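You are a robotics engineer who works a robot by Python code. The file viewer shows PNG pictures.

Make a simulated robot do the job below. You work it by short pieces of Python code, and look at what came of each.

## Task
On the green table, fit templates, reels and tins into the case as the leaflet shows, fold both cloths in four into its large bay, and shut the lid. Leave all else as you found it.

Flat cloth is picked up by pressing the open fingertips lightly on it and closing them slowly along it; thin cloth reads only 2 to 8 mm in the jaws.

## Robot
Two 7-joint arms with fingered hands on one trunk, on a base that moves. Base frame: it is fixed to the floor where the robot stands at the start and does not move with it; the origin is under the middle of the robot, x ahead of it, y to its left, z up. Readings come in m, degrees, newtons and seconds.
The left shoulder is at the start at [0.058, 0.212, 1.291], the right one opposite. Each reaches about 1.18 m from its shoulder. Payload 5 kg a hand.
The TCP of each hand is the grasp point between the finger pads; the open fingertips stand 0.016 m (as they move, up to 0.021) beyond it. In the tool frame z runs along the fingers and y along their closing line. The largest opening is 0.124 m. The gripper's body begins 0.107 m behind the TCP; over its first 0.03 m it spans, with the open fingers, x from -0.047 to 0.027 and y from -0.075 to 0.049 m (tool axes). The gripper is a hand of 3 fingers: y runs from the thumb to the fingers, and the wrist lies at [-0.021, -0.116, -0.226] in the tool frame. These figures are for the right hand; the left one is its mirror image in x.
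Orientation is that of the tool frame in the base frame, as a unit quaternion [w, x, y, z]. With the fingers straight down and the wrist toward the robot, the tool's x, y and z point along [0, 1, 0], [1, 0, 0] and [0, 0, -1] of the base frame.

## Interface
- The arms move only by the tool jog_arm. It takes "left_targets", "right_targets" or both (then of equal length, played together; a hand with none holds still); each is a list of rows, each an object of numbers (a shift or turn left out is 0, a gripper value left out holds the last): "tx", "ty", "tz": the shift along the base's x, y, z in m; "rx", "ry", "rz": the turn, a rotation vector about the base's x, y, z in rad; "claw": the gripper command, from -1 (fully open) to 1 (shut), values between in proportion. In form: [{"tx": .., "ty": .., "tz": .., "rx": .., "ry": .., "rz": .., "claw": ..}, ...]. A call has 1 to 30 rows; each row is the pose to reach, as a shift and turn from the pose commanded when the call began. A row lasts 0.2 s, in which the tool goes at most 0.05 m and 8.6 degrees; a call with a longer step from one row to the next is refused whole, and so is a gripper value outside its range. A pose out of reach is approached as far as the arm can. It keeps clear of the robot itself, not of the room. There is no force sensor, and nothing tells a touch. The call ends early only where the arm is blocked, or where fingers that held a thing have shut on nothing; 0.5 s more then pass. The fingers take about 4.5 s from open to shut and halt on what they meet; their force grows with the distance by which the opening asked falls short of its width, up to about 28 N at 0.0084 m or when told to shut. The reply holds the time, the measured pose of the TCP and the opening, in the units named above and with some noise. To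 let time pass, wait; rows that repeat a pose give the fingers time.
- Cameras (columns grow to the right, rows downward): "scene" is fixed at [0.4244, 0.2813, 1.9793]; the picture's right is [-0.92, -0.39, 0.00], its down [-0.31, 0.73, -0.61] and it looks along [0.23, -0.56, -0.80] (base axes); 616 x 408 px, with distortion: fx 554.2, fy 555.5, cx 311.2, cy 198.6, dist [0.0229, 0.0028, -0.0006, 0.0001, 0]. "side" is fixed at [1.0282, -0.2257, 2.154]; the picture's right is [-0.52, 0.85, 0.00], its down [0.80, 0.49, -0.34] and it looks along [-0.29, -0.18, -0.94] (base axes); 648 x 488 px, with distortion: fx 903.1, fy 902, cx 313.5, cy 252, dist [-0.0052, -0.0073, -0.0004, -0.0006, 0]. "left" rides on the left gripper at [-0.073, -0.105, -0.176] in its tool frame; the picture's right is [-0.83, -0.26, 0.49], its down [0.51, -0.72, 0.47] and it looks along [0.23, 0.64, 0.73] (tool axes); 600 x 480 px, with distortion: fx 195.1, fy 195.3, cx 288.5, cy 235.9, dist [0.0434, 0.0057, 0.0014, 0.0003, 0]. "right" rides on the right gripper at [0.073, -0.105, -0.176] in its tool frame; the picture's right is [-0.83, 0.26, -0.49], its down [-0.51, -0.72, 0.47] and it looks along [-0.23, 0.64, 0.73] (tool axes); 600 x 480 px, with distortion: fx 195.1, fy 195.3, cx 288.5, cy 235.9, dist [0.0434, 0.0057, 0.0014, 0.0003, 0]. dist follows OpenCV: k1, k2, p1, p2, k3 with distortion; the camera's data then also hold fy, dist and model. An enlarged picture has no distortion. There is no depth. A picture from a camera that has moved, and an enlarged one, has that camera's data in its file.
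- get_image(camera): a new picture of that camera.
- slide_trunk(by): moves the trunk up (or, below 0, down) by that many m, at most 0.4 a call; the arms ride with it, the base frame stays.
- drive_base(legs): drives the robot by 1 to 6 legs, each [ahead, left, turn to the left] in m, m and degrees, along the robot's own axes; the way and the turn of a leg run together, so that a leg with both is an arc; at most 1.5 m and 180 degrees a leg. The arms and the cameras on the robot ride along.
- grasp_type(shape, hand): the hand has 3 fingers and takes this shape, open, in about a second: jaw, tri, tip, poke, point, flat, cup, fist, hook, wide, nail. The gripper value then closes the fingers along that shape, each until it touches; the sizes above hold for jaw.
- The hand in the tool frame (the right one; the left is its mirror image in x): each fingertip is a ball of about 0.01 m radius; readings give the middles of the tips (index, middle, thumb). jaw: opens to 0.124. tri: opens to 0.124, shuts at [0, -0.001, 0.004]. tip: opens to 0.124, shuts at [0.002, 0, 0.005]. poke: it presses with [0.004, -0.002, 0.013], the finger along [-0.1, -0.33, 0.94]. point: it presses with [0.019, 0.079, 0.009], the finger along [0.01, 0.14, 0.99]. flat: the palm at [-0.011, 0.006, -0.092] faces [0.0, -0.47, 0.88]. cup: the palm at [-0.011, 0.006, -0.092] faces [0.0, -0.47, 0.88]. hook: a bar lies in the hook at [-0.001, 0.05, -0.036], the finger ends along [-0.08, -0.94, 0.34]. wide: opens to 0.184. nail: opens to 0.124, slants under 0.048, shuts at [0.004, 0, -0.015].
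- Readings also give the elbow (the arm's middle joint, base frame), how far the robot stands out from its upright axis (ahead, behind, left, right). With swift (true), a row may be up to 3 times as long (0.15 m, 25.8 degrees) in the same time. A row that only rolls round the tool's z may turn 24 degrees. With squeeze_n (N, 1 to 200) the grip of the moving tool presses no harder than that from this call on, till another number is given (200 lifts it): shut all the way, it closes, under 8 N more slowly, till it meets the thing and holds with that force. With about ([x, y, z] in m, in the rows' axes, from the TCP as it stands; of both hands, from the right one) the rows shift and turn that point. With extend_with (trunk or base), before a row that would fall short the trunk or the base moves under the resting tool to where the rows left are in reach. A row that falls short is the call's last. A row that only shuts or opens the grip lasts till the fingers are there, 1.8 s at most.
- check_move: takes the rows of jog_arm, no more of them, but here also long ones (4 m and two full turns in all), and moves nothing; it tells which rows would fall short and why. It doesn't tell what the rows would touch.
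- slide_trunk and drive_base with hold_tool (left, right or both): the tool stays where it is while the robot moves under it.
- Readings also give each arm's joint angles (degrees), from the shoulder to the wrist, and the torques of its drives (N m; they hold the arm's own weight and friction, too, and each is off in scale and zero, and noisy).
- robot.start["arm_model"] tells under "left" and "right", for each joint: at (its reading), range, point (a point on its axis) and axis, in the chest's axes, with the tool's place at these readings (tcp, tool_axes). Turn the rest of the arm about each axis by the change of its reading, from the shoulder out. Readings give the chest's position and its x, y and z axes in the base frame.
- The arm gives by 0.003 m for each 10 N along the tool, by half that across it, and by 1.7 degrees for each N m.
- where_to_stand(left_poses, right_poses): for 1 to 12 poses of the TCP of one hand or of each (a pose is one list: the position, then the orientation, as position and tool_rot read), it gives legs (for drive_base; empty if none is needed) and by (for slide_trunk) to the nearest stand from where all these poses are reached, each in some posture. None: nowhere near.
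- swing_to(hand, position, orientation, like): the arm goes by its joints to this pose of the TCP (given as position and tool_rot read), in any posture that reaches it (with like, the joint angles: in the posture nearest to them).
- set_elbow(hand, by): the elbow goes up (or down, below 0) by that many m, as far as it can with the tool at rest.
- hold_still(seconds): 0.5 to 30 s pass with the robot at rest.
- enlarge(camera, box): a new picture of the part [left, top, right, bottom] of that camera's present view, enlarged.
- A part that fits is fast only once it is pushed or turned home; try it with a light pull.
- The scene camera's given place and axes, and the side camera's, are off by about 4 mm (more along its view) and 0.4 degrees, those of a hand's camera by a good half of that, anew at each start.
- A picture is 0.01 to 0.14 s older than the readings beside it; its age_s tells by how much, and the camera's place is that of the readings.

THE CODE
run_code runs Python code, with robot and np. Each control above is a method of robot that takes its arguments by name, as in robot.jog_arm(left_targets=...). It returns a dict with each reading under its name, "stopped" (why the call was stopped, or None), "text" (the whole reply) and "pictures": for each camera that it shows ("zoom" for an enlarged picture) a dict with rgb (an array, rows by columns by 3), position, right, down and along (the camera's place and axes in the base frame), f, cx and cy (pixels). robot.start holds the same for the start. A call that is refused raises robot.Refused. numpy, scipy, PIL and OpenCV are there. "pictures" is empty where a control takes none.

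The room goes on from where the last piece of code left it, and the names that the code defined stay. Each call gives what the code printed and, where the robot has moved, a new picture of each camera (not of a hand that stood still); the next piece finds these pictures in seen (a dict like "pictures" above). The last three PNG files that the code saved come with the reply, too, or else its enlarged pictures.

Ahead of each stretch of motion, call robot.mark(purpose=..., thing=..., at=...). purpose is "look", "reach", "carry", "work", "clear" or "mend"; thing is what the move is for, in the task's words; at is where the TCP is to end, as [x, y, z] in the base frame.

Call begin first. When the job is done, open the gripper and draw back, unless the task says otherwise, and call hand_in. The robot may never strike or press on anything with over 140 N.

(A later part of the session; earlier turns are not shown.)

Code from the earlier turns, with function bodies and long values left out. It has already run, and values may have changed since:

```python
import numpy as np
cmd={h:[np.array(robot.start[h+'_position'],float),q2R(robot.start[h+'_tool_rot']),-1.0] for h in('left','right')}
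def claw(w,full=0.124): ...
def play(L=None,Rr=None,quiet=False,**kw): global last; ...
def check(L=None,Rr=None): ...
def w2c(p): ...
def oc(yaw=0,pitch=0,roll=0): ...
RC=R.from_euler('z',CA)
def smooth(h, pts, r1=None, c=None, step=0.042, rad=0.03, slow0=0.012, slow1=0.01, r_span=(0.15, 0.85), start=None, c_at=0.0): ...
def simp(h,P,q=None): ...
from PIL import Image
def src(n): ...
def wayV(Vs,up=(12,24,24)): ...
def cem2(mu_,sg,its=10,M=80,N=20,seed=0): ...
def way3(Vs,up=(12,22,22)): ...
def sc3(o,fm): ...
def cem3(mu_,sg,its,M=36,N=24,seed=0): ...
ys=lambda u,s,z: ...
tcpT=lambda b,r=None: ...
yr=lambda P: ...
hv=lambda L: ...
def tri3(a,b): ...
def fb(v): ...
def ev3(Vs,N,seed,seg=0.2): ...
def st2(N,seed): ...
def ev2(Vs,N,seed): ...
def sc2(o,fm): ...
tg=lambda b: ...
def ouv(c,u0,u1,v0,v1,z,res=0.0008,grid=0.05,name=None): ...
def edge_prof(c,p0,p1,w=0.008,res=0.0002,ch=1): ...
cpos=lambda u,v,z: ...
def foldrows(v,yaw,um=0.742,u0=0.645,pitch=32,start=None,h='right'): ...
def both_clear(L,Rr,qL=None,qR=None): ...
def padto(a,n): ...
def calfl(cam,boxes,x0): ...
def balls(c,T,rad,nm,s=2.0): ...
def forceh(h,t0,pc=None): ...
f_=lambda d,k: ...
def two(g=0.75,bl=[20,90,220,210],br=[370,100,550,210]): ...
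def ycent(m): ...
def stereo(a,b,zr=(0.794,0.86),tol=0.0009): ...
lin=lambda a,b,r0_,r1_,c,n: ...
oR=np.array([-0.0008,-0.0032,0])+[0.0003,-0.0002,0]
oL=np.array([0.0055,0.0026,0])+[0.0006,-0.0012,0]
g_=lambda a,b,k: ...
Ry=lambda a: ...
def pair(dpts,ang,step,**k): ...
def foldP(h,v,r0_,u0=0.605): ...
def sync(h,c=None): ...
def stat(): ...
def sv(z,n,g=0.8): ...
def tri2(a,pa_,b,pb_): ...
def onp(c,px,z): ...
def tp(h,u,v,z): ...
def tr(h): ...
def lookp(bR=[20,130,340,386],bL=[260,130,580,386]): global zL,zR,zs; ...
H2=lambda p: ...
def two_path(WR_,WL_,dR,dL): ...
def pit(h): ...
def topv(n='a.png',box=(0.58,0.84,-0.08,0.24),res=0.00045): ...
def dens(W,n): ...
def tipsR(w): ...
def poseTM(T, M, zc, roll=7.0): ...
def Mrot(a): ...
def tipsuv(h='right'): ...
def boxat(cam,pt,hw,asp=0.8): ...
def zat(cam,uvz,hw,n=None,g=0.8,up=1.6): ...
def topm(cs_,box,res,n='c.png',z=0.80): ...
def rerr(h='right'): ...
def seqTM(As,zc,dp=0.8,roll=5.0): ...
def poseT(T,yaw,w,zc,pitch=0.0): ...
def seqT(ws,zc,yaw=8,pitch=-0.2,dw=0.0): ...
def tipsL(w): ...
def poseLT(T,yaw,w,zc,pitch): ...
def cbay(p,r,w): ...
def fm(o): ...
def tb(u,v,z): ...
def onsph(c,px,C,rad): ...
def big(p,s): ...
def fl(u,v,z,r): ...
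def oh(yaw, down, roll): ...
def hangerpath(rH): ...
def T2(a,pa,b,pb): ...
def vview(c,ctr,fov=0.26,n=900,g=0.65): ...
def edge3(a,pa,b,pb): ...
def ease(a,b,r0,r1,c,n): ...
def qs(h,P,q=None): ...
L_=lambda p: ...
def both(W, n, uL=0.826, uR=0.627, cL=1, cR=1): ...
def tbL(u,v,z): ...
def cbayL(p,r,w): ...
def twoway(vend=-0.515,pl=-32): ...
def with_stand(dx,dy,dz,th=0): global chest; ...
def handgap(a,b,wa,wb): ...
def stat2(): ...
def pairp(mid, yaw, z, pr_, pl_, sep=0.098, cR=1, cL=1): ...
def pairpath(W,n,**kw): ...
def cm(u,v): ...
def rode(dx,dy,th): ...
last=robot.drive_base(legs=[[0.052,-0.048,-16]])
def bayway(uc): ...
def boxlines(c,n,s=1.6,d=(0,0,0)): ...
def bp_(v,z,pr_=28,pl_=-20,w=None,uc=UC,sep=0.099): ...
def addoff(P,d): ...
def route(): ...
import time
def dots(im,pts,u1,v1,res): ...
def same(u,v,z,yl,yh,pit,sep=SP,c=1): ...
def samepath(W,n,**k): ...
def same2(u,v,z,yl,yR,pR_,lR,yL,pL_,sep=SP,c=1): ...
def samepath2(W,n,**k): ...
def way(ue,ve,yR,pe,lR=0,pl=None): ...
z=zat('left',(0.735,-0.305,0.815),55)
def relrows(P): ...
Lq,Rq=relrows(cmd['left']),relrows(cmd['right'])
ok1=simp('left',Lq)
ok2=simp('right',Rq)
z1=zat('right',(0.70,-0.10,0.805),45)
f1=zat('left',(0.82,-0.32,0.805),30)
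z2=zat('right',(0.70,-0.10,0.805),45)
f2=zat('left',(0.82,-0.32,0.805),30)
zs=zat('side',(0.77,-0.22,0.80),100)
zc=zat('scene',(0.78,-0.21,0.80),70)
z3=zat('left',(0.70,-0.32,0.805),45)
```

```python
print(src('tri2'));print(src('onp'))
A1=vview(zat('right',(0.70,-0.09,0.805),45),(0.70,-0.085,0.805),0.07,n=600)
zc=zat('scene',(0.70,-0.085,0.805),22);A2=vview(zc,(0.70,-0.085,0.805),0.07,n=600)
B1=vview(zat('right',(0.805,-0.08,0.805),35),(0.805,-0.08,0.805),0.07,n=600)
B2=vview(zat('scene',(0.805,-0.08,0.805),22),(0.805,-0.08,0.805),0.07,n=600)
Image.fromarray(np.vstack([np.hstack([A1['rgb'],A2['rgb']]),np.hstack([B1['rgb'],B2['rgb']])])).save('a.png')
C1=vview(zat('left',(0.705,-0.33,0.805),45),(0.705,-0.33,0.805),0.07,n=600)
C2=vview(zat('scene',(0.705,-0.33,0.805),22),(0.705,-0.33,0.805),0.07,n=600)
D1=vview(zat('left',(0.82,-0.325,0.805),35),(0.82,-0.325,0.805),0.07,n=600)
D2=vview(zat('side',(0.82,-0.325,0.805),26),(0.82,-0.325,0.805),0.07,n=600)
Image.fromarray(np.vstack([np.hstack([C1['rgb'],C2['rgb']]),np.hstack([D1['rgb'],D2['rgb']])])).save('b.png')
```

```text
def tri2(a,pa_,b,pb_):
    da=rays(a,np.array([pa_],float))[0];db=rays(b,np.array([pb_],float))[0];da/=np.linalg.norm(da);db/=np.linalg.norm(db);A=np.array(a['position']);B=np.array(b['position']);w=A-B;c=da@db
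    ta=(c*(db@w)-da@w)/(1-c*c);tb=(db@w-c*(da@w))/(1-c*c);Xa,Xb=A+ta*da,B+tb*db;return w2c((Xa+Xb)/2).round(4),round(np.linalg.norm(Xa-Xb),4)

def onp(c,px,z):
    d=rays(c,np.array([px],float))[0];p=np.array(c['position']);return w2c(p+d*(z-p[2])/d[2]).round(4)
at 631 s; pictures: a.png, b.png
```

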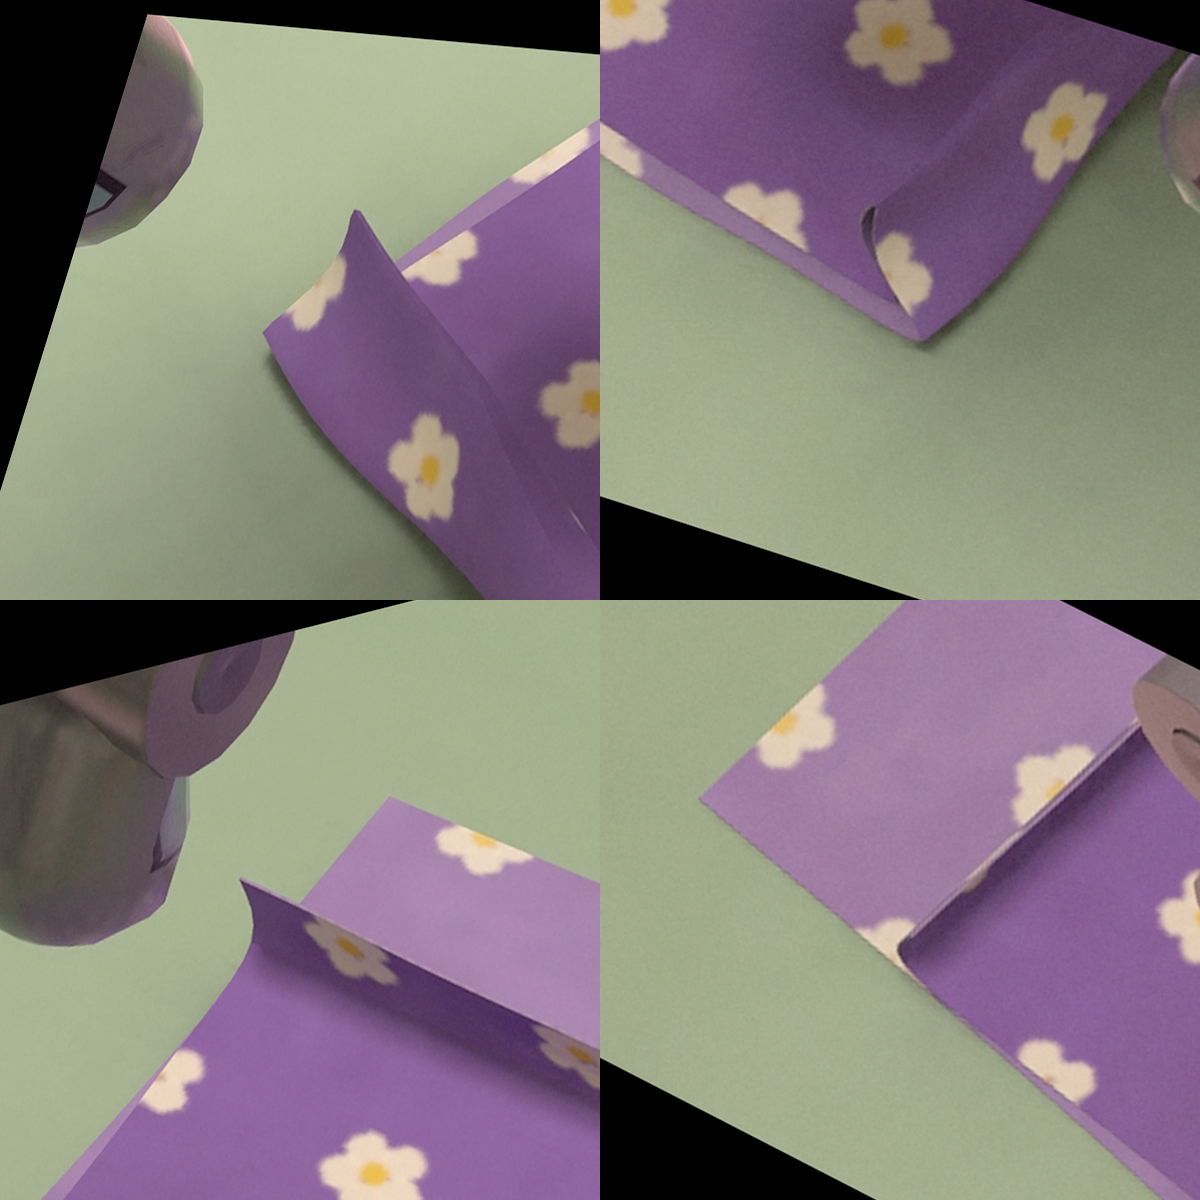

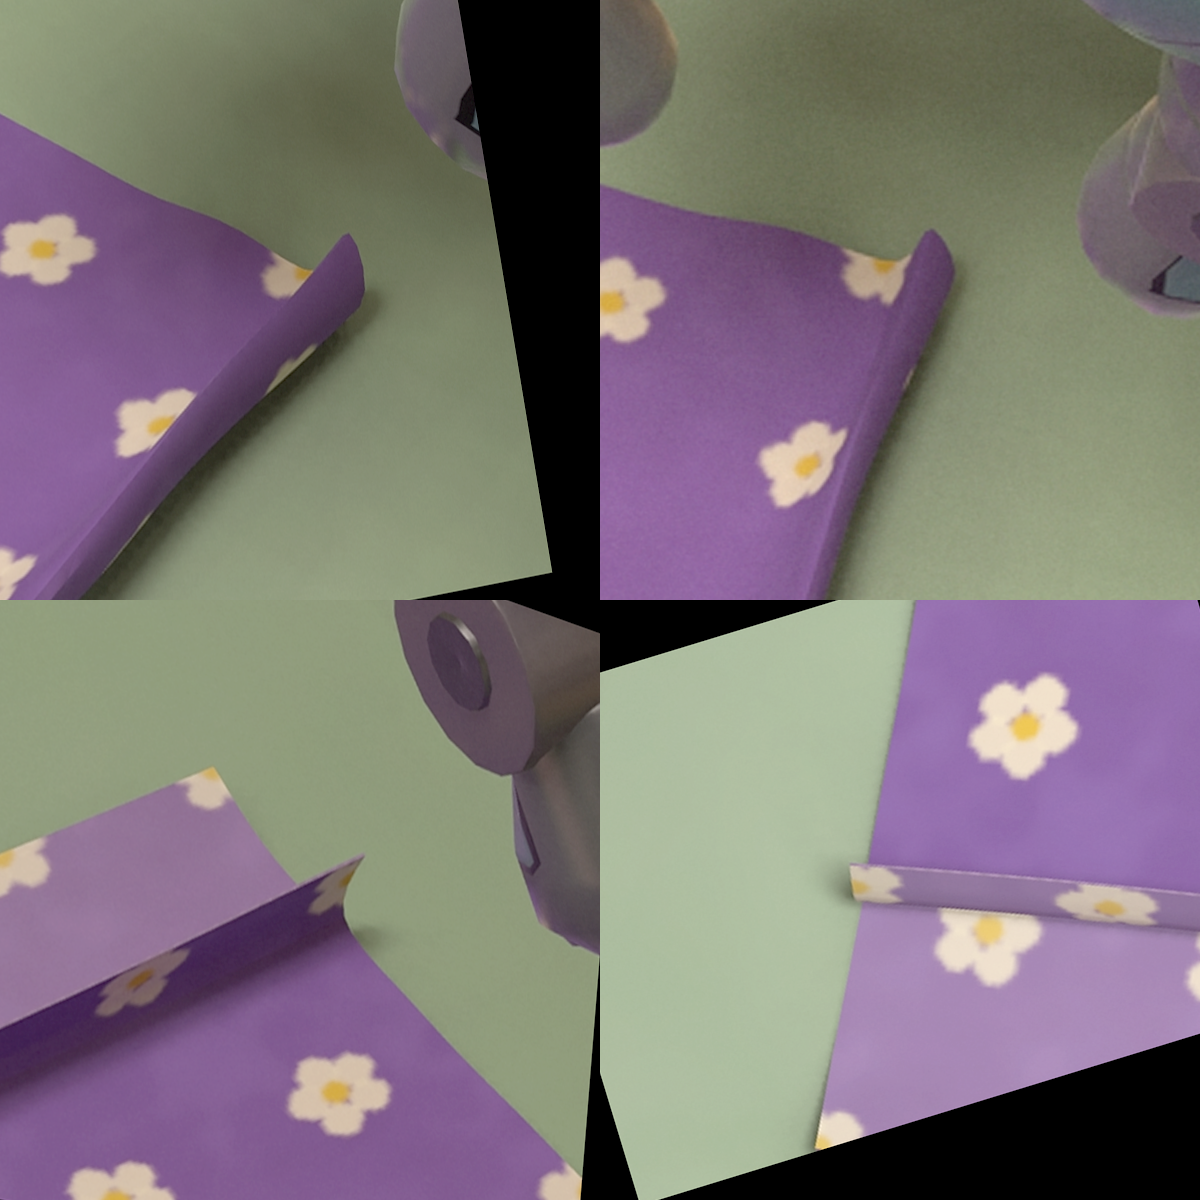

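```python
print('Lrim tip',tri2(A1,(357,211),A2,(272,207)),'base',tri2(A1,(264,333),A2,(322,341)))
print('Lflange tip',tri2(B1,(241,278),B2,(298,345)),'long corner',tri2(B1,(389,198),B2,(99,199)))
print('Rrim tip',tri2(C1,(348,234),C2,(332,229)))
print('Rflange tip',tri2(D1,(364,255),D2,(250,265)),'long corner',tri2(D1,(214,168),D2,(215,548)))
print(onp(A1,(264,333),0.801),onp(B1,(250,352),0.802),onp(B1,(389,198),0.799),onp(D1,(345,322),0.802),onp(D1,(214,168),0.799),onp(C1,(360,305),0.802))
for w in(0.046,0.07,0.09,0.11,0.124): print(w,np.round(tipsR(w),4).tolist())
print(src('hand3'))
```

```text
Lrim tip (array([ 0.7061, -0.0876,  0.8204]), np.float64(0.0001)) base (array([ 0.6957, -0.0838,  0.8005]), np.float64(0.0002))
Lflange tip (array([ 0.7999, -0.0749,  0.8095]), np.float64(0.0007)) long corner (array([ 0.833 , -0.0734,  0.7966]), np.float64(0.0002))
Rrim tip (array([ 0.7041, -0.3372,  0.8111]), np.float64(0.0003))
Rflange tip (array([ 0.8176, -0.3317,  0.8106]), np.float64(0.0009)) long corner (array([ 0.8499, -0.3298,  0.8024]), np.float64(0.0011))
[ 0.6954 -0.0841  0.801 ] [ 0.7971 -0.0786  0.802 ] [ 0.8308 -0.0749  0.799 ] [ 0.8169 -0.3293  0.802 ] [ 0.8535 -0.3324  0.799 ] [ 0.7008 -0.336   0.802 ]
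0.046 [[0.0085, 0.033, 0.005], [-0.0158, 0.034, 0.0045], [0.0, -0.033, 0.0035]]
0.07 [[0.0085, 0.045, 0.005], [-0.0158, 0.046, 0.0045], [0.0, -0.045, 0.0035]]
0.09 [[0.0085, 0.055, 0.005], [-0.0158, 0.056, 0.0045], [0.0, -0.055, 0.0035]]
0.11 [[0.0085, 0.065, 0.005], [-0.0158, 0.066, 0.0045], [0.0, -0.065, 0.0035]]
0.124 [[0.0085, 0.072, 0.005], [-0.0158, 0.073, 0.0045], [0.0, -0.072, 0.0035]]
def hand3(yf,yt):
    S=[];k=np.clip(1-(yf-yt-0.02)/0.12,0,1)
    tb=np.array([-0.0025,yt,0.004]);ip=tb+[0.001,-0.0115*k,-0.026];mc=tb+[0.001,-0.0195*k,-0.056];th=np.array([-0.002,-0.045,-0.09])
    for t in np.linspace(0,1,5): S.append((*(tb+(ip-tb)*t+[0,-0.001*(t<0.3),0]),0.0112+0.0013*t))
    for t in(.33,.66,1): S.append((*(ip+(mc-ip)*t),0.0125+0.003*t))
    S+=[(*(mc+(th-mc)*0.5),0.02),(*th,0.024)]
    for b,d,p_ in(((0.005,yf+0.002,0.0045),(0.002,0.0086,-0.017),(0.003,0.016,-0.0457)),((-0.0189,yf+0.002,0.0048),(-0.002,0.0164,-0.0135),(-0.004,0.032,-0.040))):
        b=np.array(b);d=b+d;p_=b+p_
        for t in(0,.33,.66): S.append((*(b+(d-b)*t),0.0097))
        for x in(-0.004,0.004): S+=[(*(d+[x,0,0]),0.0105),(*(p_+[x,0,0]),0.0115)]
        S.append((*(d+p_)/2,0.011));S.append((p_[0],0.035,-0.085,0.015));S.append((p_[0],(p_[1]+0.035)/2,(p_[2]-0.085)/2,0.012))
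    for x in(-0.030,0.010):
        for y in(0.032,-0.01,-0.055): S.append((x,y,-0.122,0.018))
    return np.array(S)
at 631 s; pictures: none, as the robot has not moved
```

```python
rS=oc(-3,-1,0);vL,vR=-0.101,-0.312
L=smooth('left',[tp('left',0.752,vL,0.865),tp('left',0.754,vL,0.8185)],r1=rS,c=claw(0.036),step=0.03,slow1=0.005)
Rr=smooth('right',[tp('right',0.76,vR,0.865),tp('right',0.762,vR,0.820)],r1=rS,c=claw(0.036),step=0.03,slow1=0.005)
n=max(len(L),len(Rr));L+= [L[-1]]*(n-len(L));Rr+=[Rr[-1]]*(n-len(Rr))
print(n,min(handgap(a,b,0.036,0.036) for a,b in zip(L,Rr)));ok=simp('left',L) and simp('right',Rr)
if ok:
    robot.mark(purpose='reach',thing='purple cloth',at=[float(x) for x in Rr[-1][0]])
    play(L,Rr);t0R=np.array(last['right_joint torques']);t0L=np.array(last['left_joint torques']);print(tipsuv('left').round(4),tipsuv('right').round(4))
    zat('right',(0.75,-0.10,0.81),75,'a.png');zat('left',(0.76,-0.315,0.81),75,'b.png');
```

```text
7 0.02306671229816412
sim left clear [0.44  0.151 0.401 0.044] at [0 0 0 6] of 7 margin 14 j6 err 0.0001 q [ 41.  14. -55.  96.  -3. -90.  69.]
sim right clear [0.052 0.029 0.159 0.15 ] at [0 6 6 6] of 7 margin 32 j3 err 0.0001 q [  87.   48. -112.   91.   41.  -31.   60.]
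left pos [ 0.753  -0.054   0.8189] err [0.0002 0.0009 0.0004] rot err [ 0.2 -0.1  0.1] open 0.036 elbow [0.485, 0.3771, 0.9751] q [41.2, 13.7, -55.1, 96.2, -2.6, -90.2, 69.2]
right pos [ 0.7808 -0.2586  0.82  ] err [0.0002 0.0015 0.    ] rot err [ 0.1 -0.1  0. ] open 0.0371 elbow [0.3247, -0.4499, 1.2769] q [87.1, 47.7, -112.1, 90.9, 41.0, -30.8, 59.9]
t 633.2 stopped None
[[ 0.782  -0.1095  0.8149]
 [ 0.7829 -0.0861  0.8148]
 [ 0.726  -0.0991  0.815 ]] [[ 0.7911 -0.3033  0.8146]
 [ 0.7897 -0.3275  0.8152]
 [ 0.7342 -0.3084  0.8158]]
at 633 s; pictures: scene, right, left, side, a.png, b.png
```

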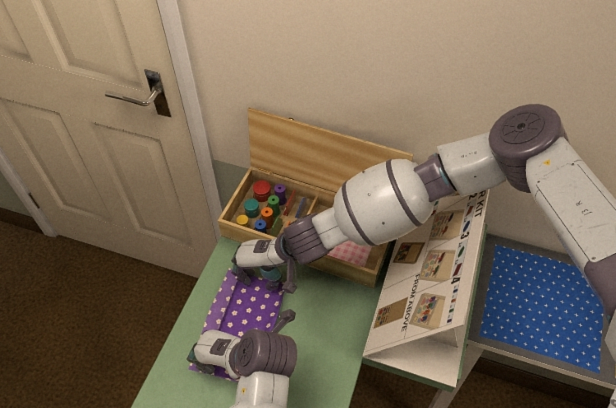

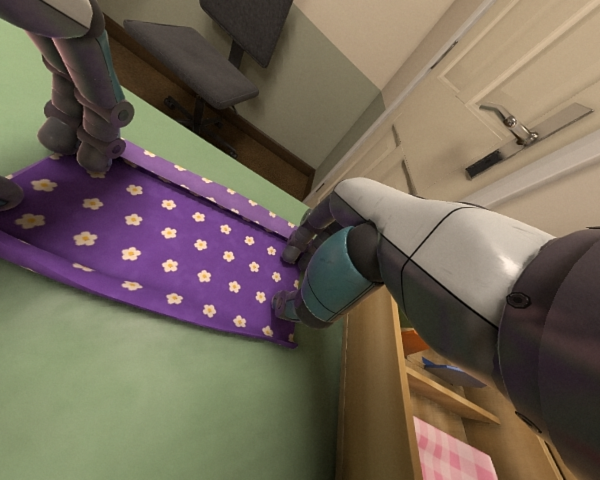

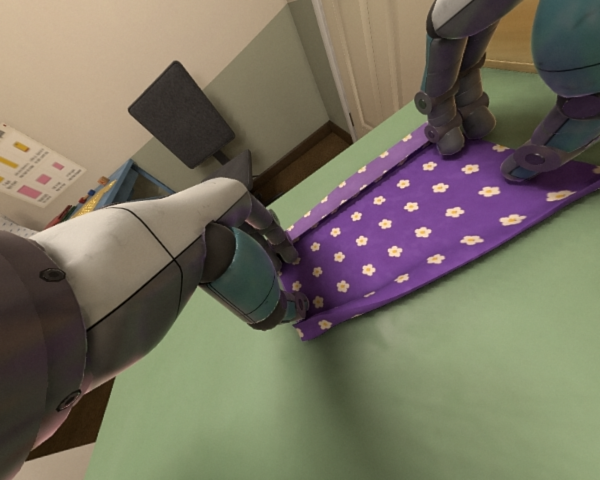

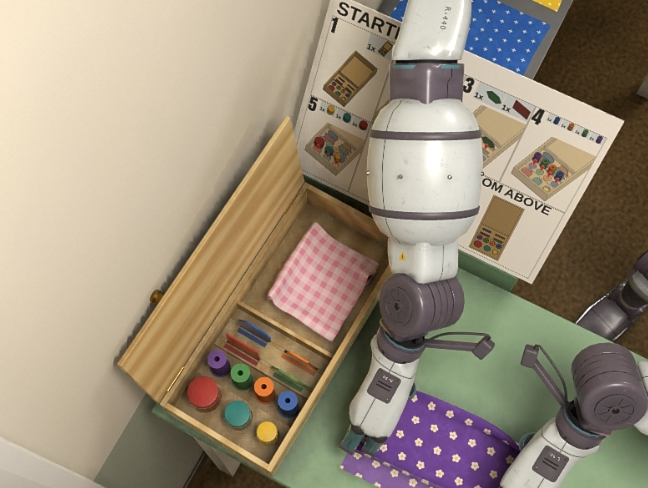

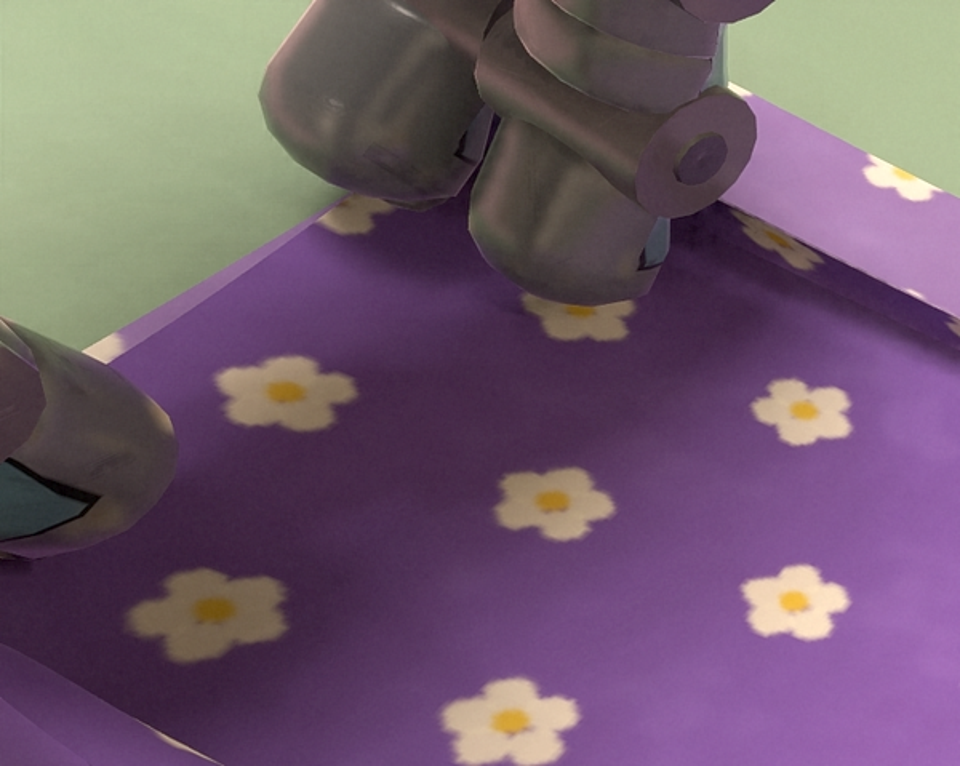

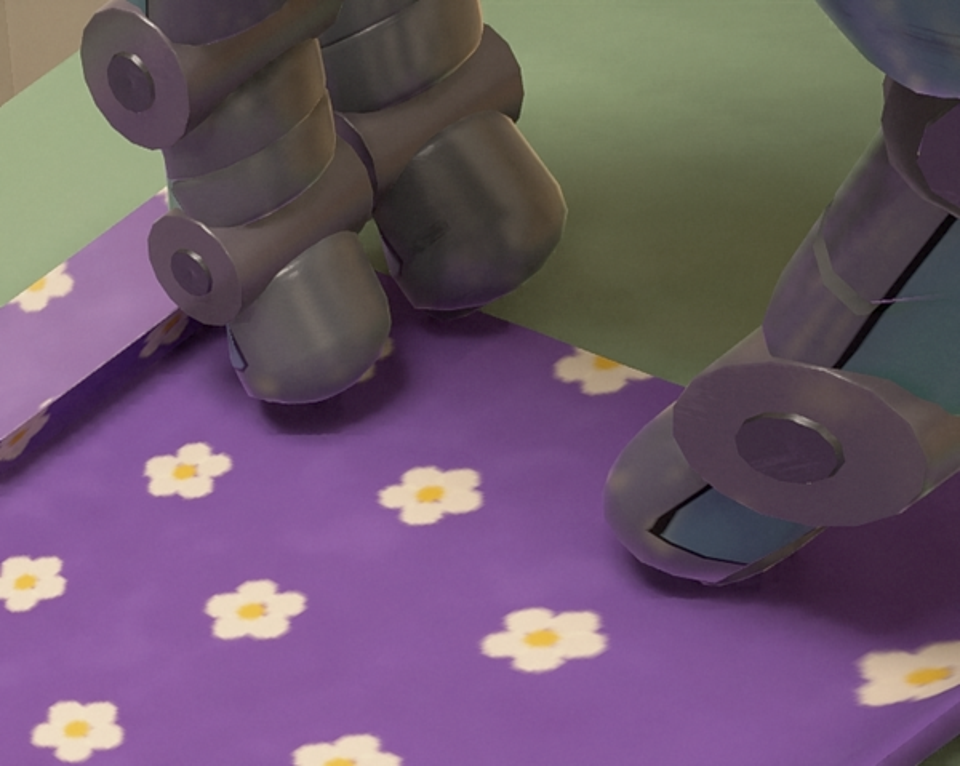

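```python
ks=np.linspace(0,1,7)[1:]
L=[[tp('left',0.754-0.007*k,vL,0.8172),rS,claw(0.036+0.062*k)] for k in ks]
Rr=[[tp('right',0.762-0.001*k,vR,0.8192),rS,claw(0.036+0.072*k)] for k in ks]
L+=[L[-1]]*2;Rr+=[Rr[-1]]*2
robot.mark(purpose='work',thing='purple cloth',at=[float(x) for x in Rr[-1][0]])
play(L,Rr);stat2()
zat('right',(0.78,-0.14,0.81),110,'a.png');zat('left',(0.78,-0.28,0.81),110,'b.png');zat('scene',(0.76,-0.21,0.80),80,'c.png');
```

```text
left pos [ 0.746  -0.0545  0.8183] err [0.0002 0.0008 0.0011] rot err [ 0.2 -0.1  0.1] open 0.098 elbow [0.482, 0.3781, 0.9735] q [40.7, 13.7, -55.3, 96.9, -3.0, -90.6, 69.4]
right pos [ 0.78   -0.2591  0.8202] err [0.0004 0.0011 0.001 ] rot err [ 0.1 -0.1  0. ] open 0.106 elbow [0.3239, -0.4509, 1.2768] q [87.0, 47.8, -112.0, 91.0, 40.9, -30.8, 59.9]
t 635.2 stopped None
right rot err tool axes [-0.05  0.08 -0.05] pos err [0.0004 0.0011 0.001 ]
right force on hand (u,v,z) [ 0.2 -0.4  0.2] res [-0.1 -0.2  0.4 -0.1  0.1 -0.1 -0. ]
[[0.8251, -0.3056, 0.8167], [0.8243, -0.3301, 0.816], [0.6981, -0.3076, 0.8156]] 0.106
left rot err tool axes [-0.05  0.24 -0.05] pos err [0.0002 0.0008 0.0011]
left force on hand (u,v,z) [-0.4  1.5  1.6] res [-0.9 -1.   1.1 -0.1 -0.1 -0.1  0.1]
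[[0.805, -0.112, 0.8144], [0.8058, -0.0872, 0.8144], [0.6882, -0.0971, 0.8124]] 0.098
at 635 s; pictures: scene, right, left, side, a.png, b.png, c.png
```

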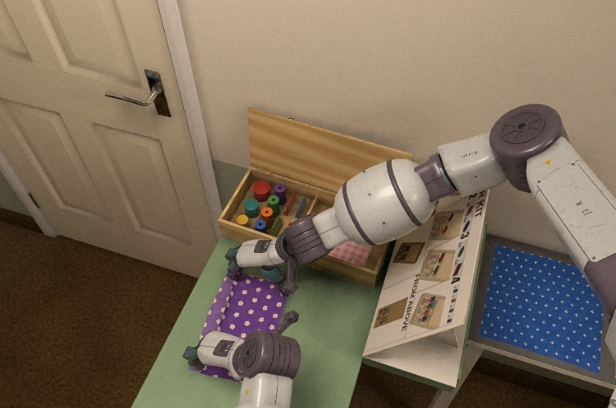

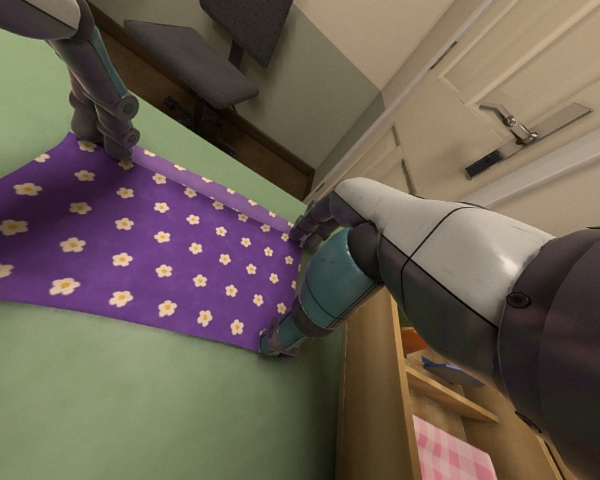

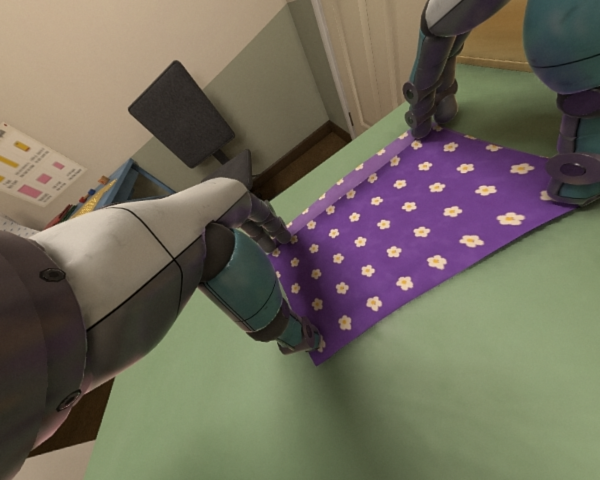

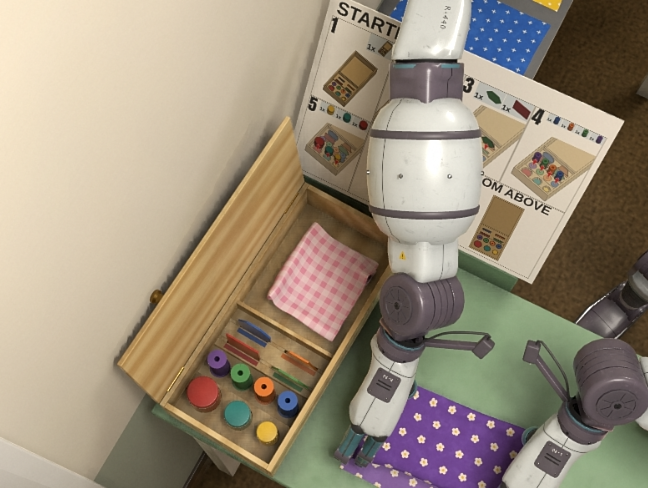

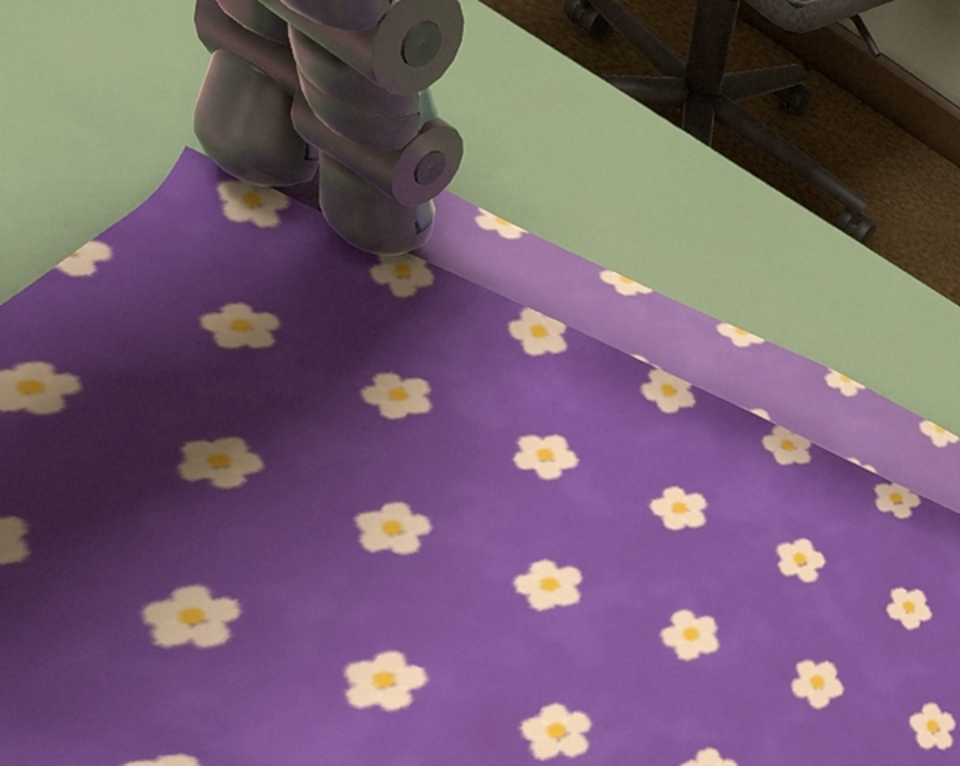

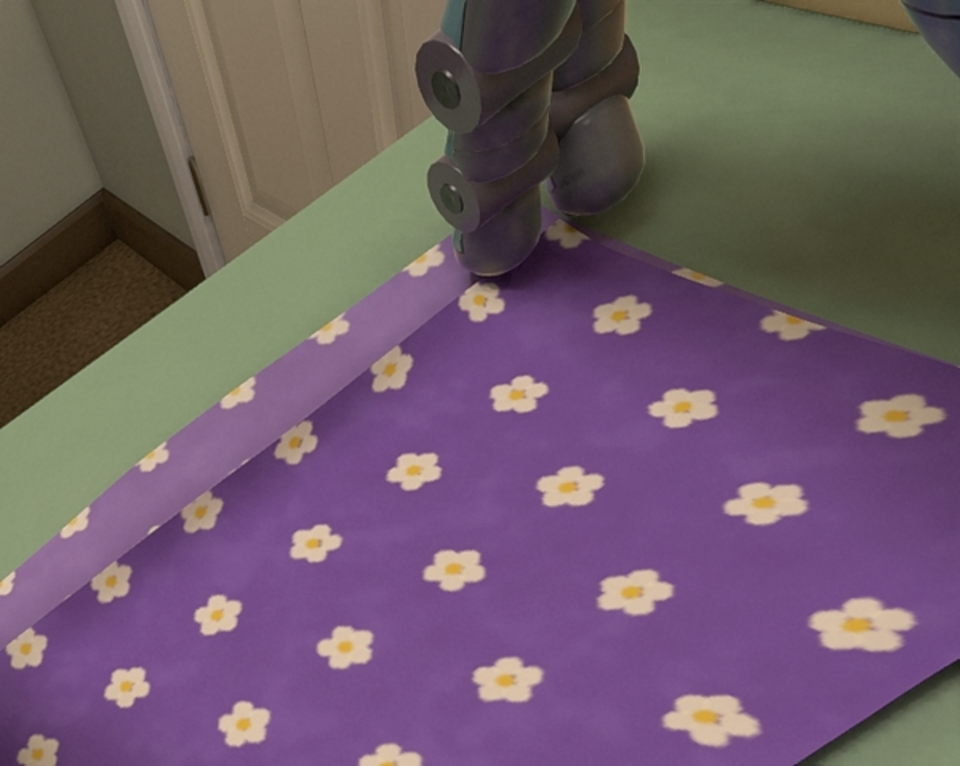

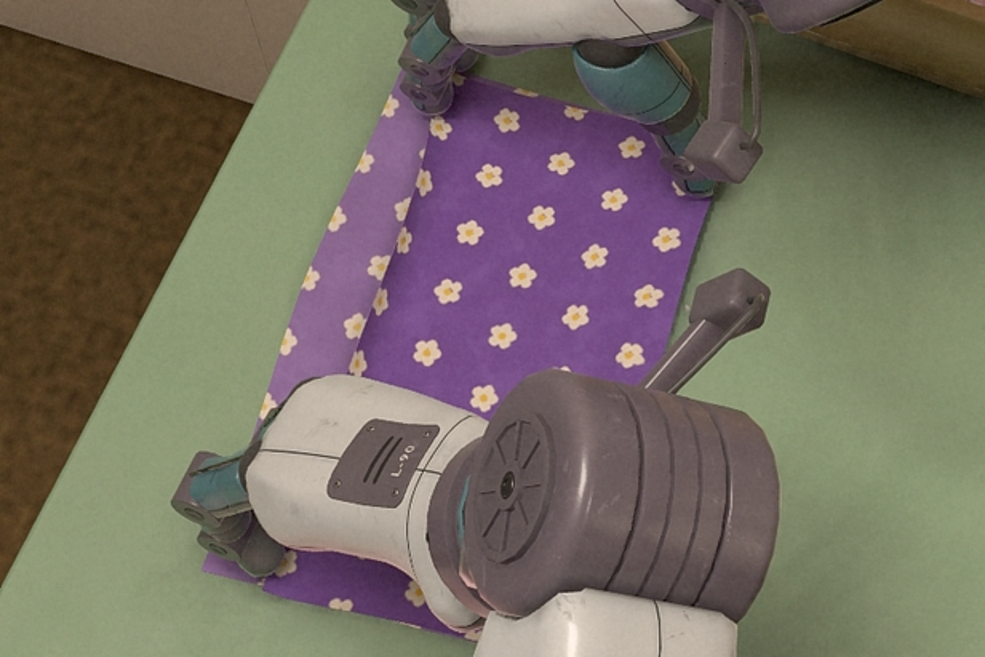

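```python
zr=zat('right',(0.77,-0.17,0.80),190);zl=zat('left',(0.77,-0.25,0.80),190)
a=ouv(zr,0.66,0.87,-0.37,-0.05,0.802,res=0.0004,grid=0.02);b=ouv(zl,0.66,0.87,-0.37,-0.05,0.802,res=0.0004,grid=0.02)
for im in(a,b):
    dots(im,tipsuv('right'),0.87,-0.05,0.0004);dots(im,tipsuv('left'),0.87,-0.05,0.0004)
Image.fromarray(np.vstack([a,b])).save('a.png')
```

```text
at 635 s; pictures: a.png
```

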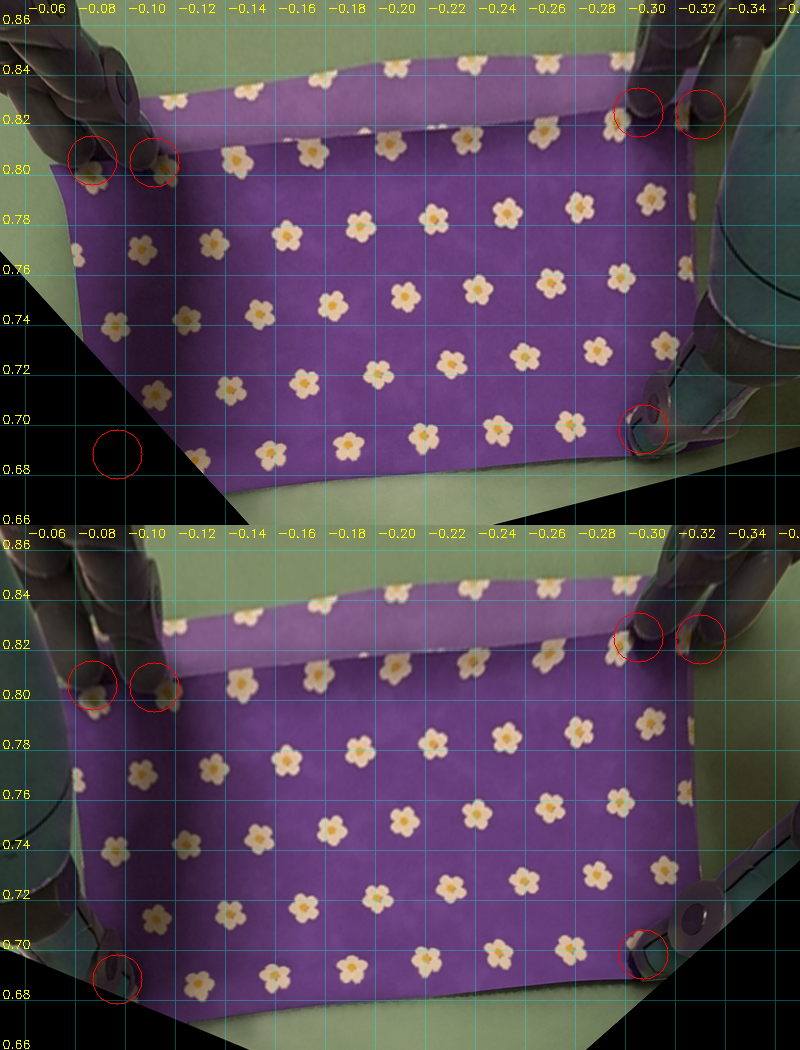

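```python
cL_,cR_=cmd['left'][2],cmd['right'][2]
Lp=[[tp('left',0.745,vL,z),oc(-3,0.2,0),cL_] for z in(0.8150,0.8135,0.8135,0.8135,0.8135)]
Rp=[[tp('right',0.759,vR,z),oc(-3,0,0),cR_] for z in(0.8165,0.8145,0.8145,0.8145,0.8145)]
a,b=pairp((0.751,-0.2055),95,0.84,0.2,-1,sep=0.096,cR=claw(0.046),cL=claw(0.046))
L2=smooth('left',[tp('left',0.745,vL,0.865),tp('left',0.71,-0.17,0.875),a[0]+[0,0,0.02],a[0]],r1=a[1],c=claw(0.046),start=Lp[-1],r_span=(0.15,0.8),c_at=0.12,slow1=0.008)
R2=smooth('right',[tp('right',0.759,vR,0.865),tp('right',0.805,-0.26,0.875),b[0]+[0,0,0.02],b[0]],r1=b[1],c=claw(0.046),start=Rp[-1],r_span=(0.15,0.8),c_at=0.12,slow1=0.008)
n=max(len(L2),len(R2));L2+=[L2[-1]]*(n-len(L2));R2+=[R2[-1]]*(n-len(R2))
print(n,[round(handgap(x,y,max(0.046,0.1-0.008*i),max(0.046,0.106-0.008*i)),3) for i,(x,y) in enumerate(zip(L2,R2))])
simp('left',Lp+L2);simp('right',Rp+R2);both_clear(Lp+L2,Rp+R2);check(Lp+L2,Rp+R2)
for x,y in zip(L2,R2): print(w2c(x[0]+oL).round(3),w2c(y[0]+oR).round(3),round(x[2],2),round(y[2],2))
```

```text
19 [np.float64(0.024), np.float64(0.029), np.float64(0.045), np.float64(0.062), np.float64(0.082), np.float64(0.076), np.float64(0.063), np.float64(0.049), np.float64(0.036), np.float64(0.025), np.float64(0.023), np.float64(0.029), np.float64(0.024), np.float64(0.025), np.float64(0.025), np.float64(0.027), np.float64(0.024), np.float64(0.023), np.float64(0.024)]
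sim left clear [0.377 0.172 0.332 0.041] at [19  1 20  1] of 24 margin 22 j6 err 0.0001 q [ 56.  17. -66.  87.  53. -56.  -7.]
sim right clear [0.075 0.029 0.158 0.146] at [6 1 1 1] of 24 margin 26 j3 err 0.0001 q [ 82.  27. -97.  57. 124. -69. -98.]
arms apart 0.023 at row 5 spheres [20. 20.]
every row is in reach
left fingertips at the last pose, as now bent (base frame): [[0.709, -0.226, 0.837], [0.734, -0.222, 0.837], [0.7, -0.107, 0.836]]
right fingertips at the last pose, as now bent (base frame): [[0.792, -0.085, 0.836], [0.817, -0.082, 0.836], [0.82, -0.211, 0.838]]
[ 0.745 -0.101  0.829] [ 0.759 -0.312  0.829] -0.58 -0.74
[ 0.744 -0.104  0.852] [ 0.761 -0.31   0.852] 0.26 0.26
[ 0.74  -0.111  0.861] [ 0.766 -0.305  0.861] 0.26 0.26
[ 0.736 -0.118  0.865] [ 0.77  -0.299  0.865] 0.26 0.26
[ 0.733 -0.124  0.867] [ 0.774 -0.295  0.867] 0.26 0.26
[ 0.73  -0.13   0.869] [ 0.778 -0.29   0.869] 0.26 0.26
[ 0.727 -0.136  0.87 ] [ 0.782 -0.286  0.87 ] 0.26 0.26
[ 0.724 -0.142  0.871] [ 0.786 -0.282  0.871] 0.26 0.26
[ 0.721 -0.148  0.872] [ 0.789 -0.278  0.871] 0.26 0.26
[ 0.718 -0.154  0.872] [ 0.792 -0.273  0.872] 0.26 0.26
[ 0.715 -0.161  0.872] [ 0.795 -0.268  0.872] 0.26 0.26
[ 0.712 -0.169  0.872] [ 0.797 -0.263  0.872] 0.26 0.26
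[ 0.709 -0.181  0.87 ] [ 0.8   -0.257  0.872] 0.26 0.26
[ 0.705 -0.201  0.862] [ 0.801 -0.251  0.871] 0.26 0.26
[ 0.703 -0.21   0.85 ] [ 0.802 -0.243  0.87 ] 0.26 0.26
[ 0.703 -0.21   0.84 ] [ 0.802 -0.231  0.868] 0.26 0.26
[ 0.703 -0.21   0.84 ] [ 0.8  -0.21  0.86] 0.26 0.26
[ 0.703 -0.21   0.84 ] [ 0.799 -0.201  0.85 ] 0.26 0.26
[ 0.703 -0.21   0.84 ] [ 0.799 -0.201  0.84 ] 0.26 0.26
at 635 s; pictures: scene, side
```

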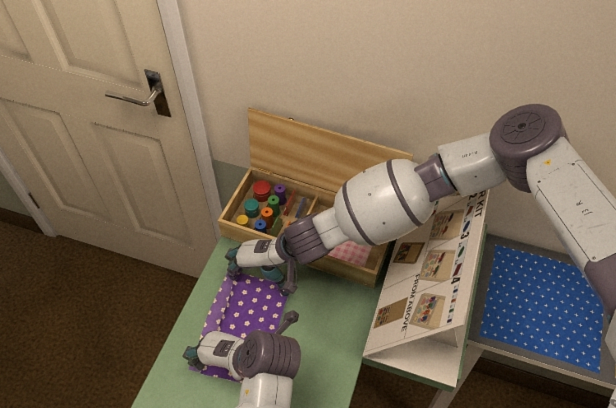

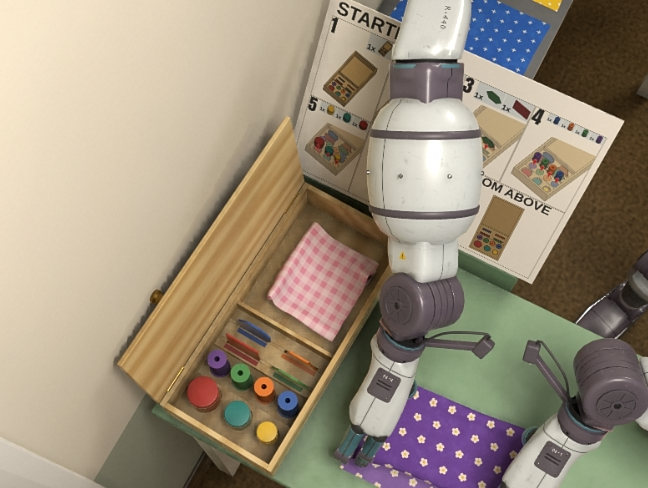

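```python
robot.mark(purpose='work',thing='purple cloth',at=[float(x) for x in Rp[-1][0]])
play(Lp,Rp,quiet=True);stat2()
p1=zat('right',(0.78,-0.14,0.81),110,'a.png')
robot.mark(purpose='reach',thing='purple cloth',at=[float(x) for x in R2[-1][0]])
play(L2,R2);t0R=np.array(last['right_joint torques']);t0L=np.array(last['left_joint torques'])
zs=zat('side',(0.77,-0.22,0.80),100);zc=zat('scene',(0.76,-0.21,0.80),75,'b.png')
Image.fromarray(np.vstack([ouv(zs,0.65,0.87,-0.37,-0.05,0.802,res=0.0004,grid=0.02),ouv(zc,0.65,0.87,-0.37,-0.05,0.802,res=0.0004,grid=0.02)])).save('c.png')
```

```text
right rot err tool axes [-0.4  -0.08 -0.05] pos err [0.0006 0.0005 0.0023]
right force on hand (u,v,z) [ 0.4 -1.1  5.2] res [ 0.1  0.1  0.1 -0.3  0.2  0.  -0. ]
[[0.8232, -0.3062, 0.8125], [0.8225, -0.3292, 0.8116], [0.6945, -0.3089, 0.8136]] 0.1074
left rot err tool axes [-0.28  0.24 -0.05] pos err [0.0002 0.0018 0.0015]
left force on hand (u,v,z) [-0.4  1.5  5.3] res [-0.   0.5 -0.3  0.2  0.   0.   0.1]
[[0.804, -0.1116, 0.8098], [0.8049, -0.0867, 0.8108], [0.6861, -0.0961, 0.8101]] 0.0987
left pos [ 0.7093 -0.1657  0.8415] err [0.0004 0.0008 0.0015] rot err [-0.1 -0.   0.1] open 0.0451 elbow [0.5751, 0.378, 1.0561] q [56.5, 17.1, -66.3, 87.2, 52.7, -56.3, -7.0]
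right pos [ 0.8112 -0.1461  0.8414] err [0.0008 0.0013 0.0014] rot err [ 0.1 -0.1  0.1] open 0.0465 elbow [0.445, -0.3359, 1.2309] q [82.7, 27.5, -97.7, 57.5, 124.7, -68.6, -97.7]
t 640.7 stopped None
at 641 s; pictures: scene, right, left, side, a.png, b.png, c.png
```

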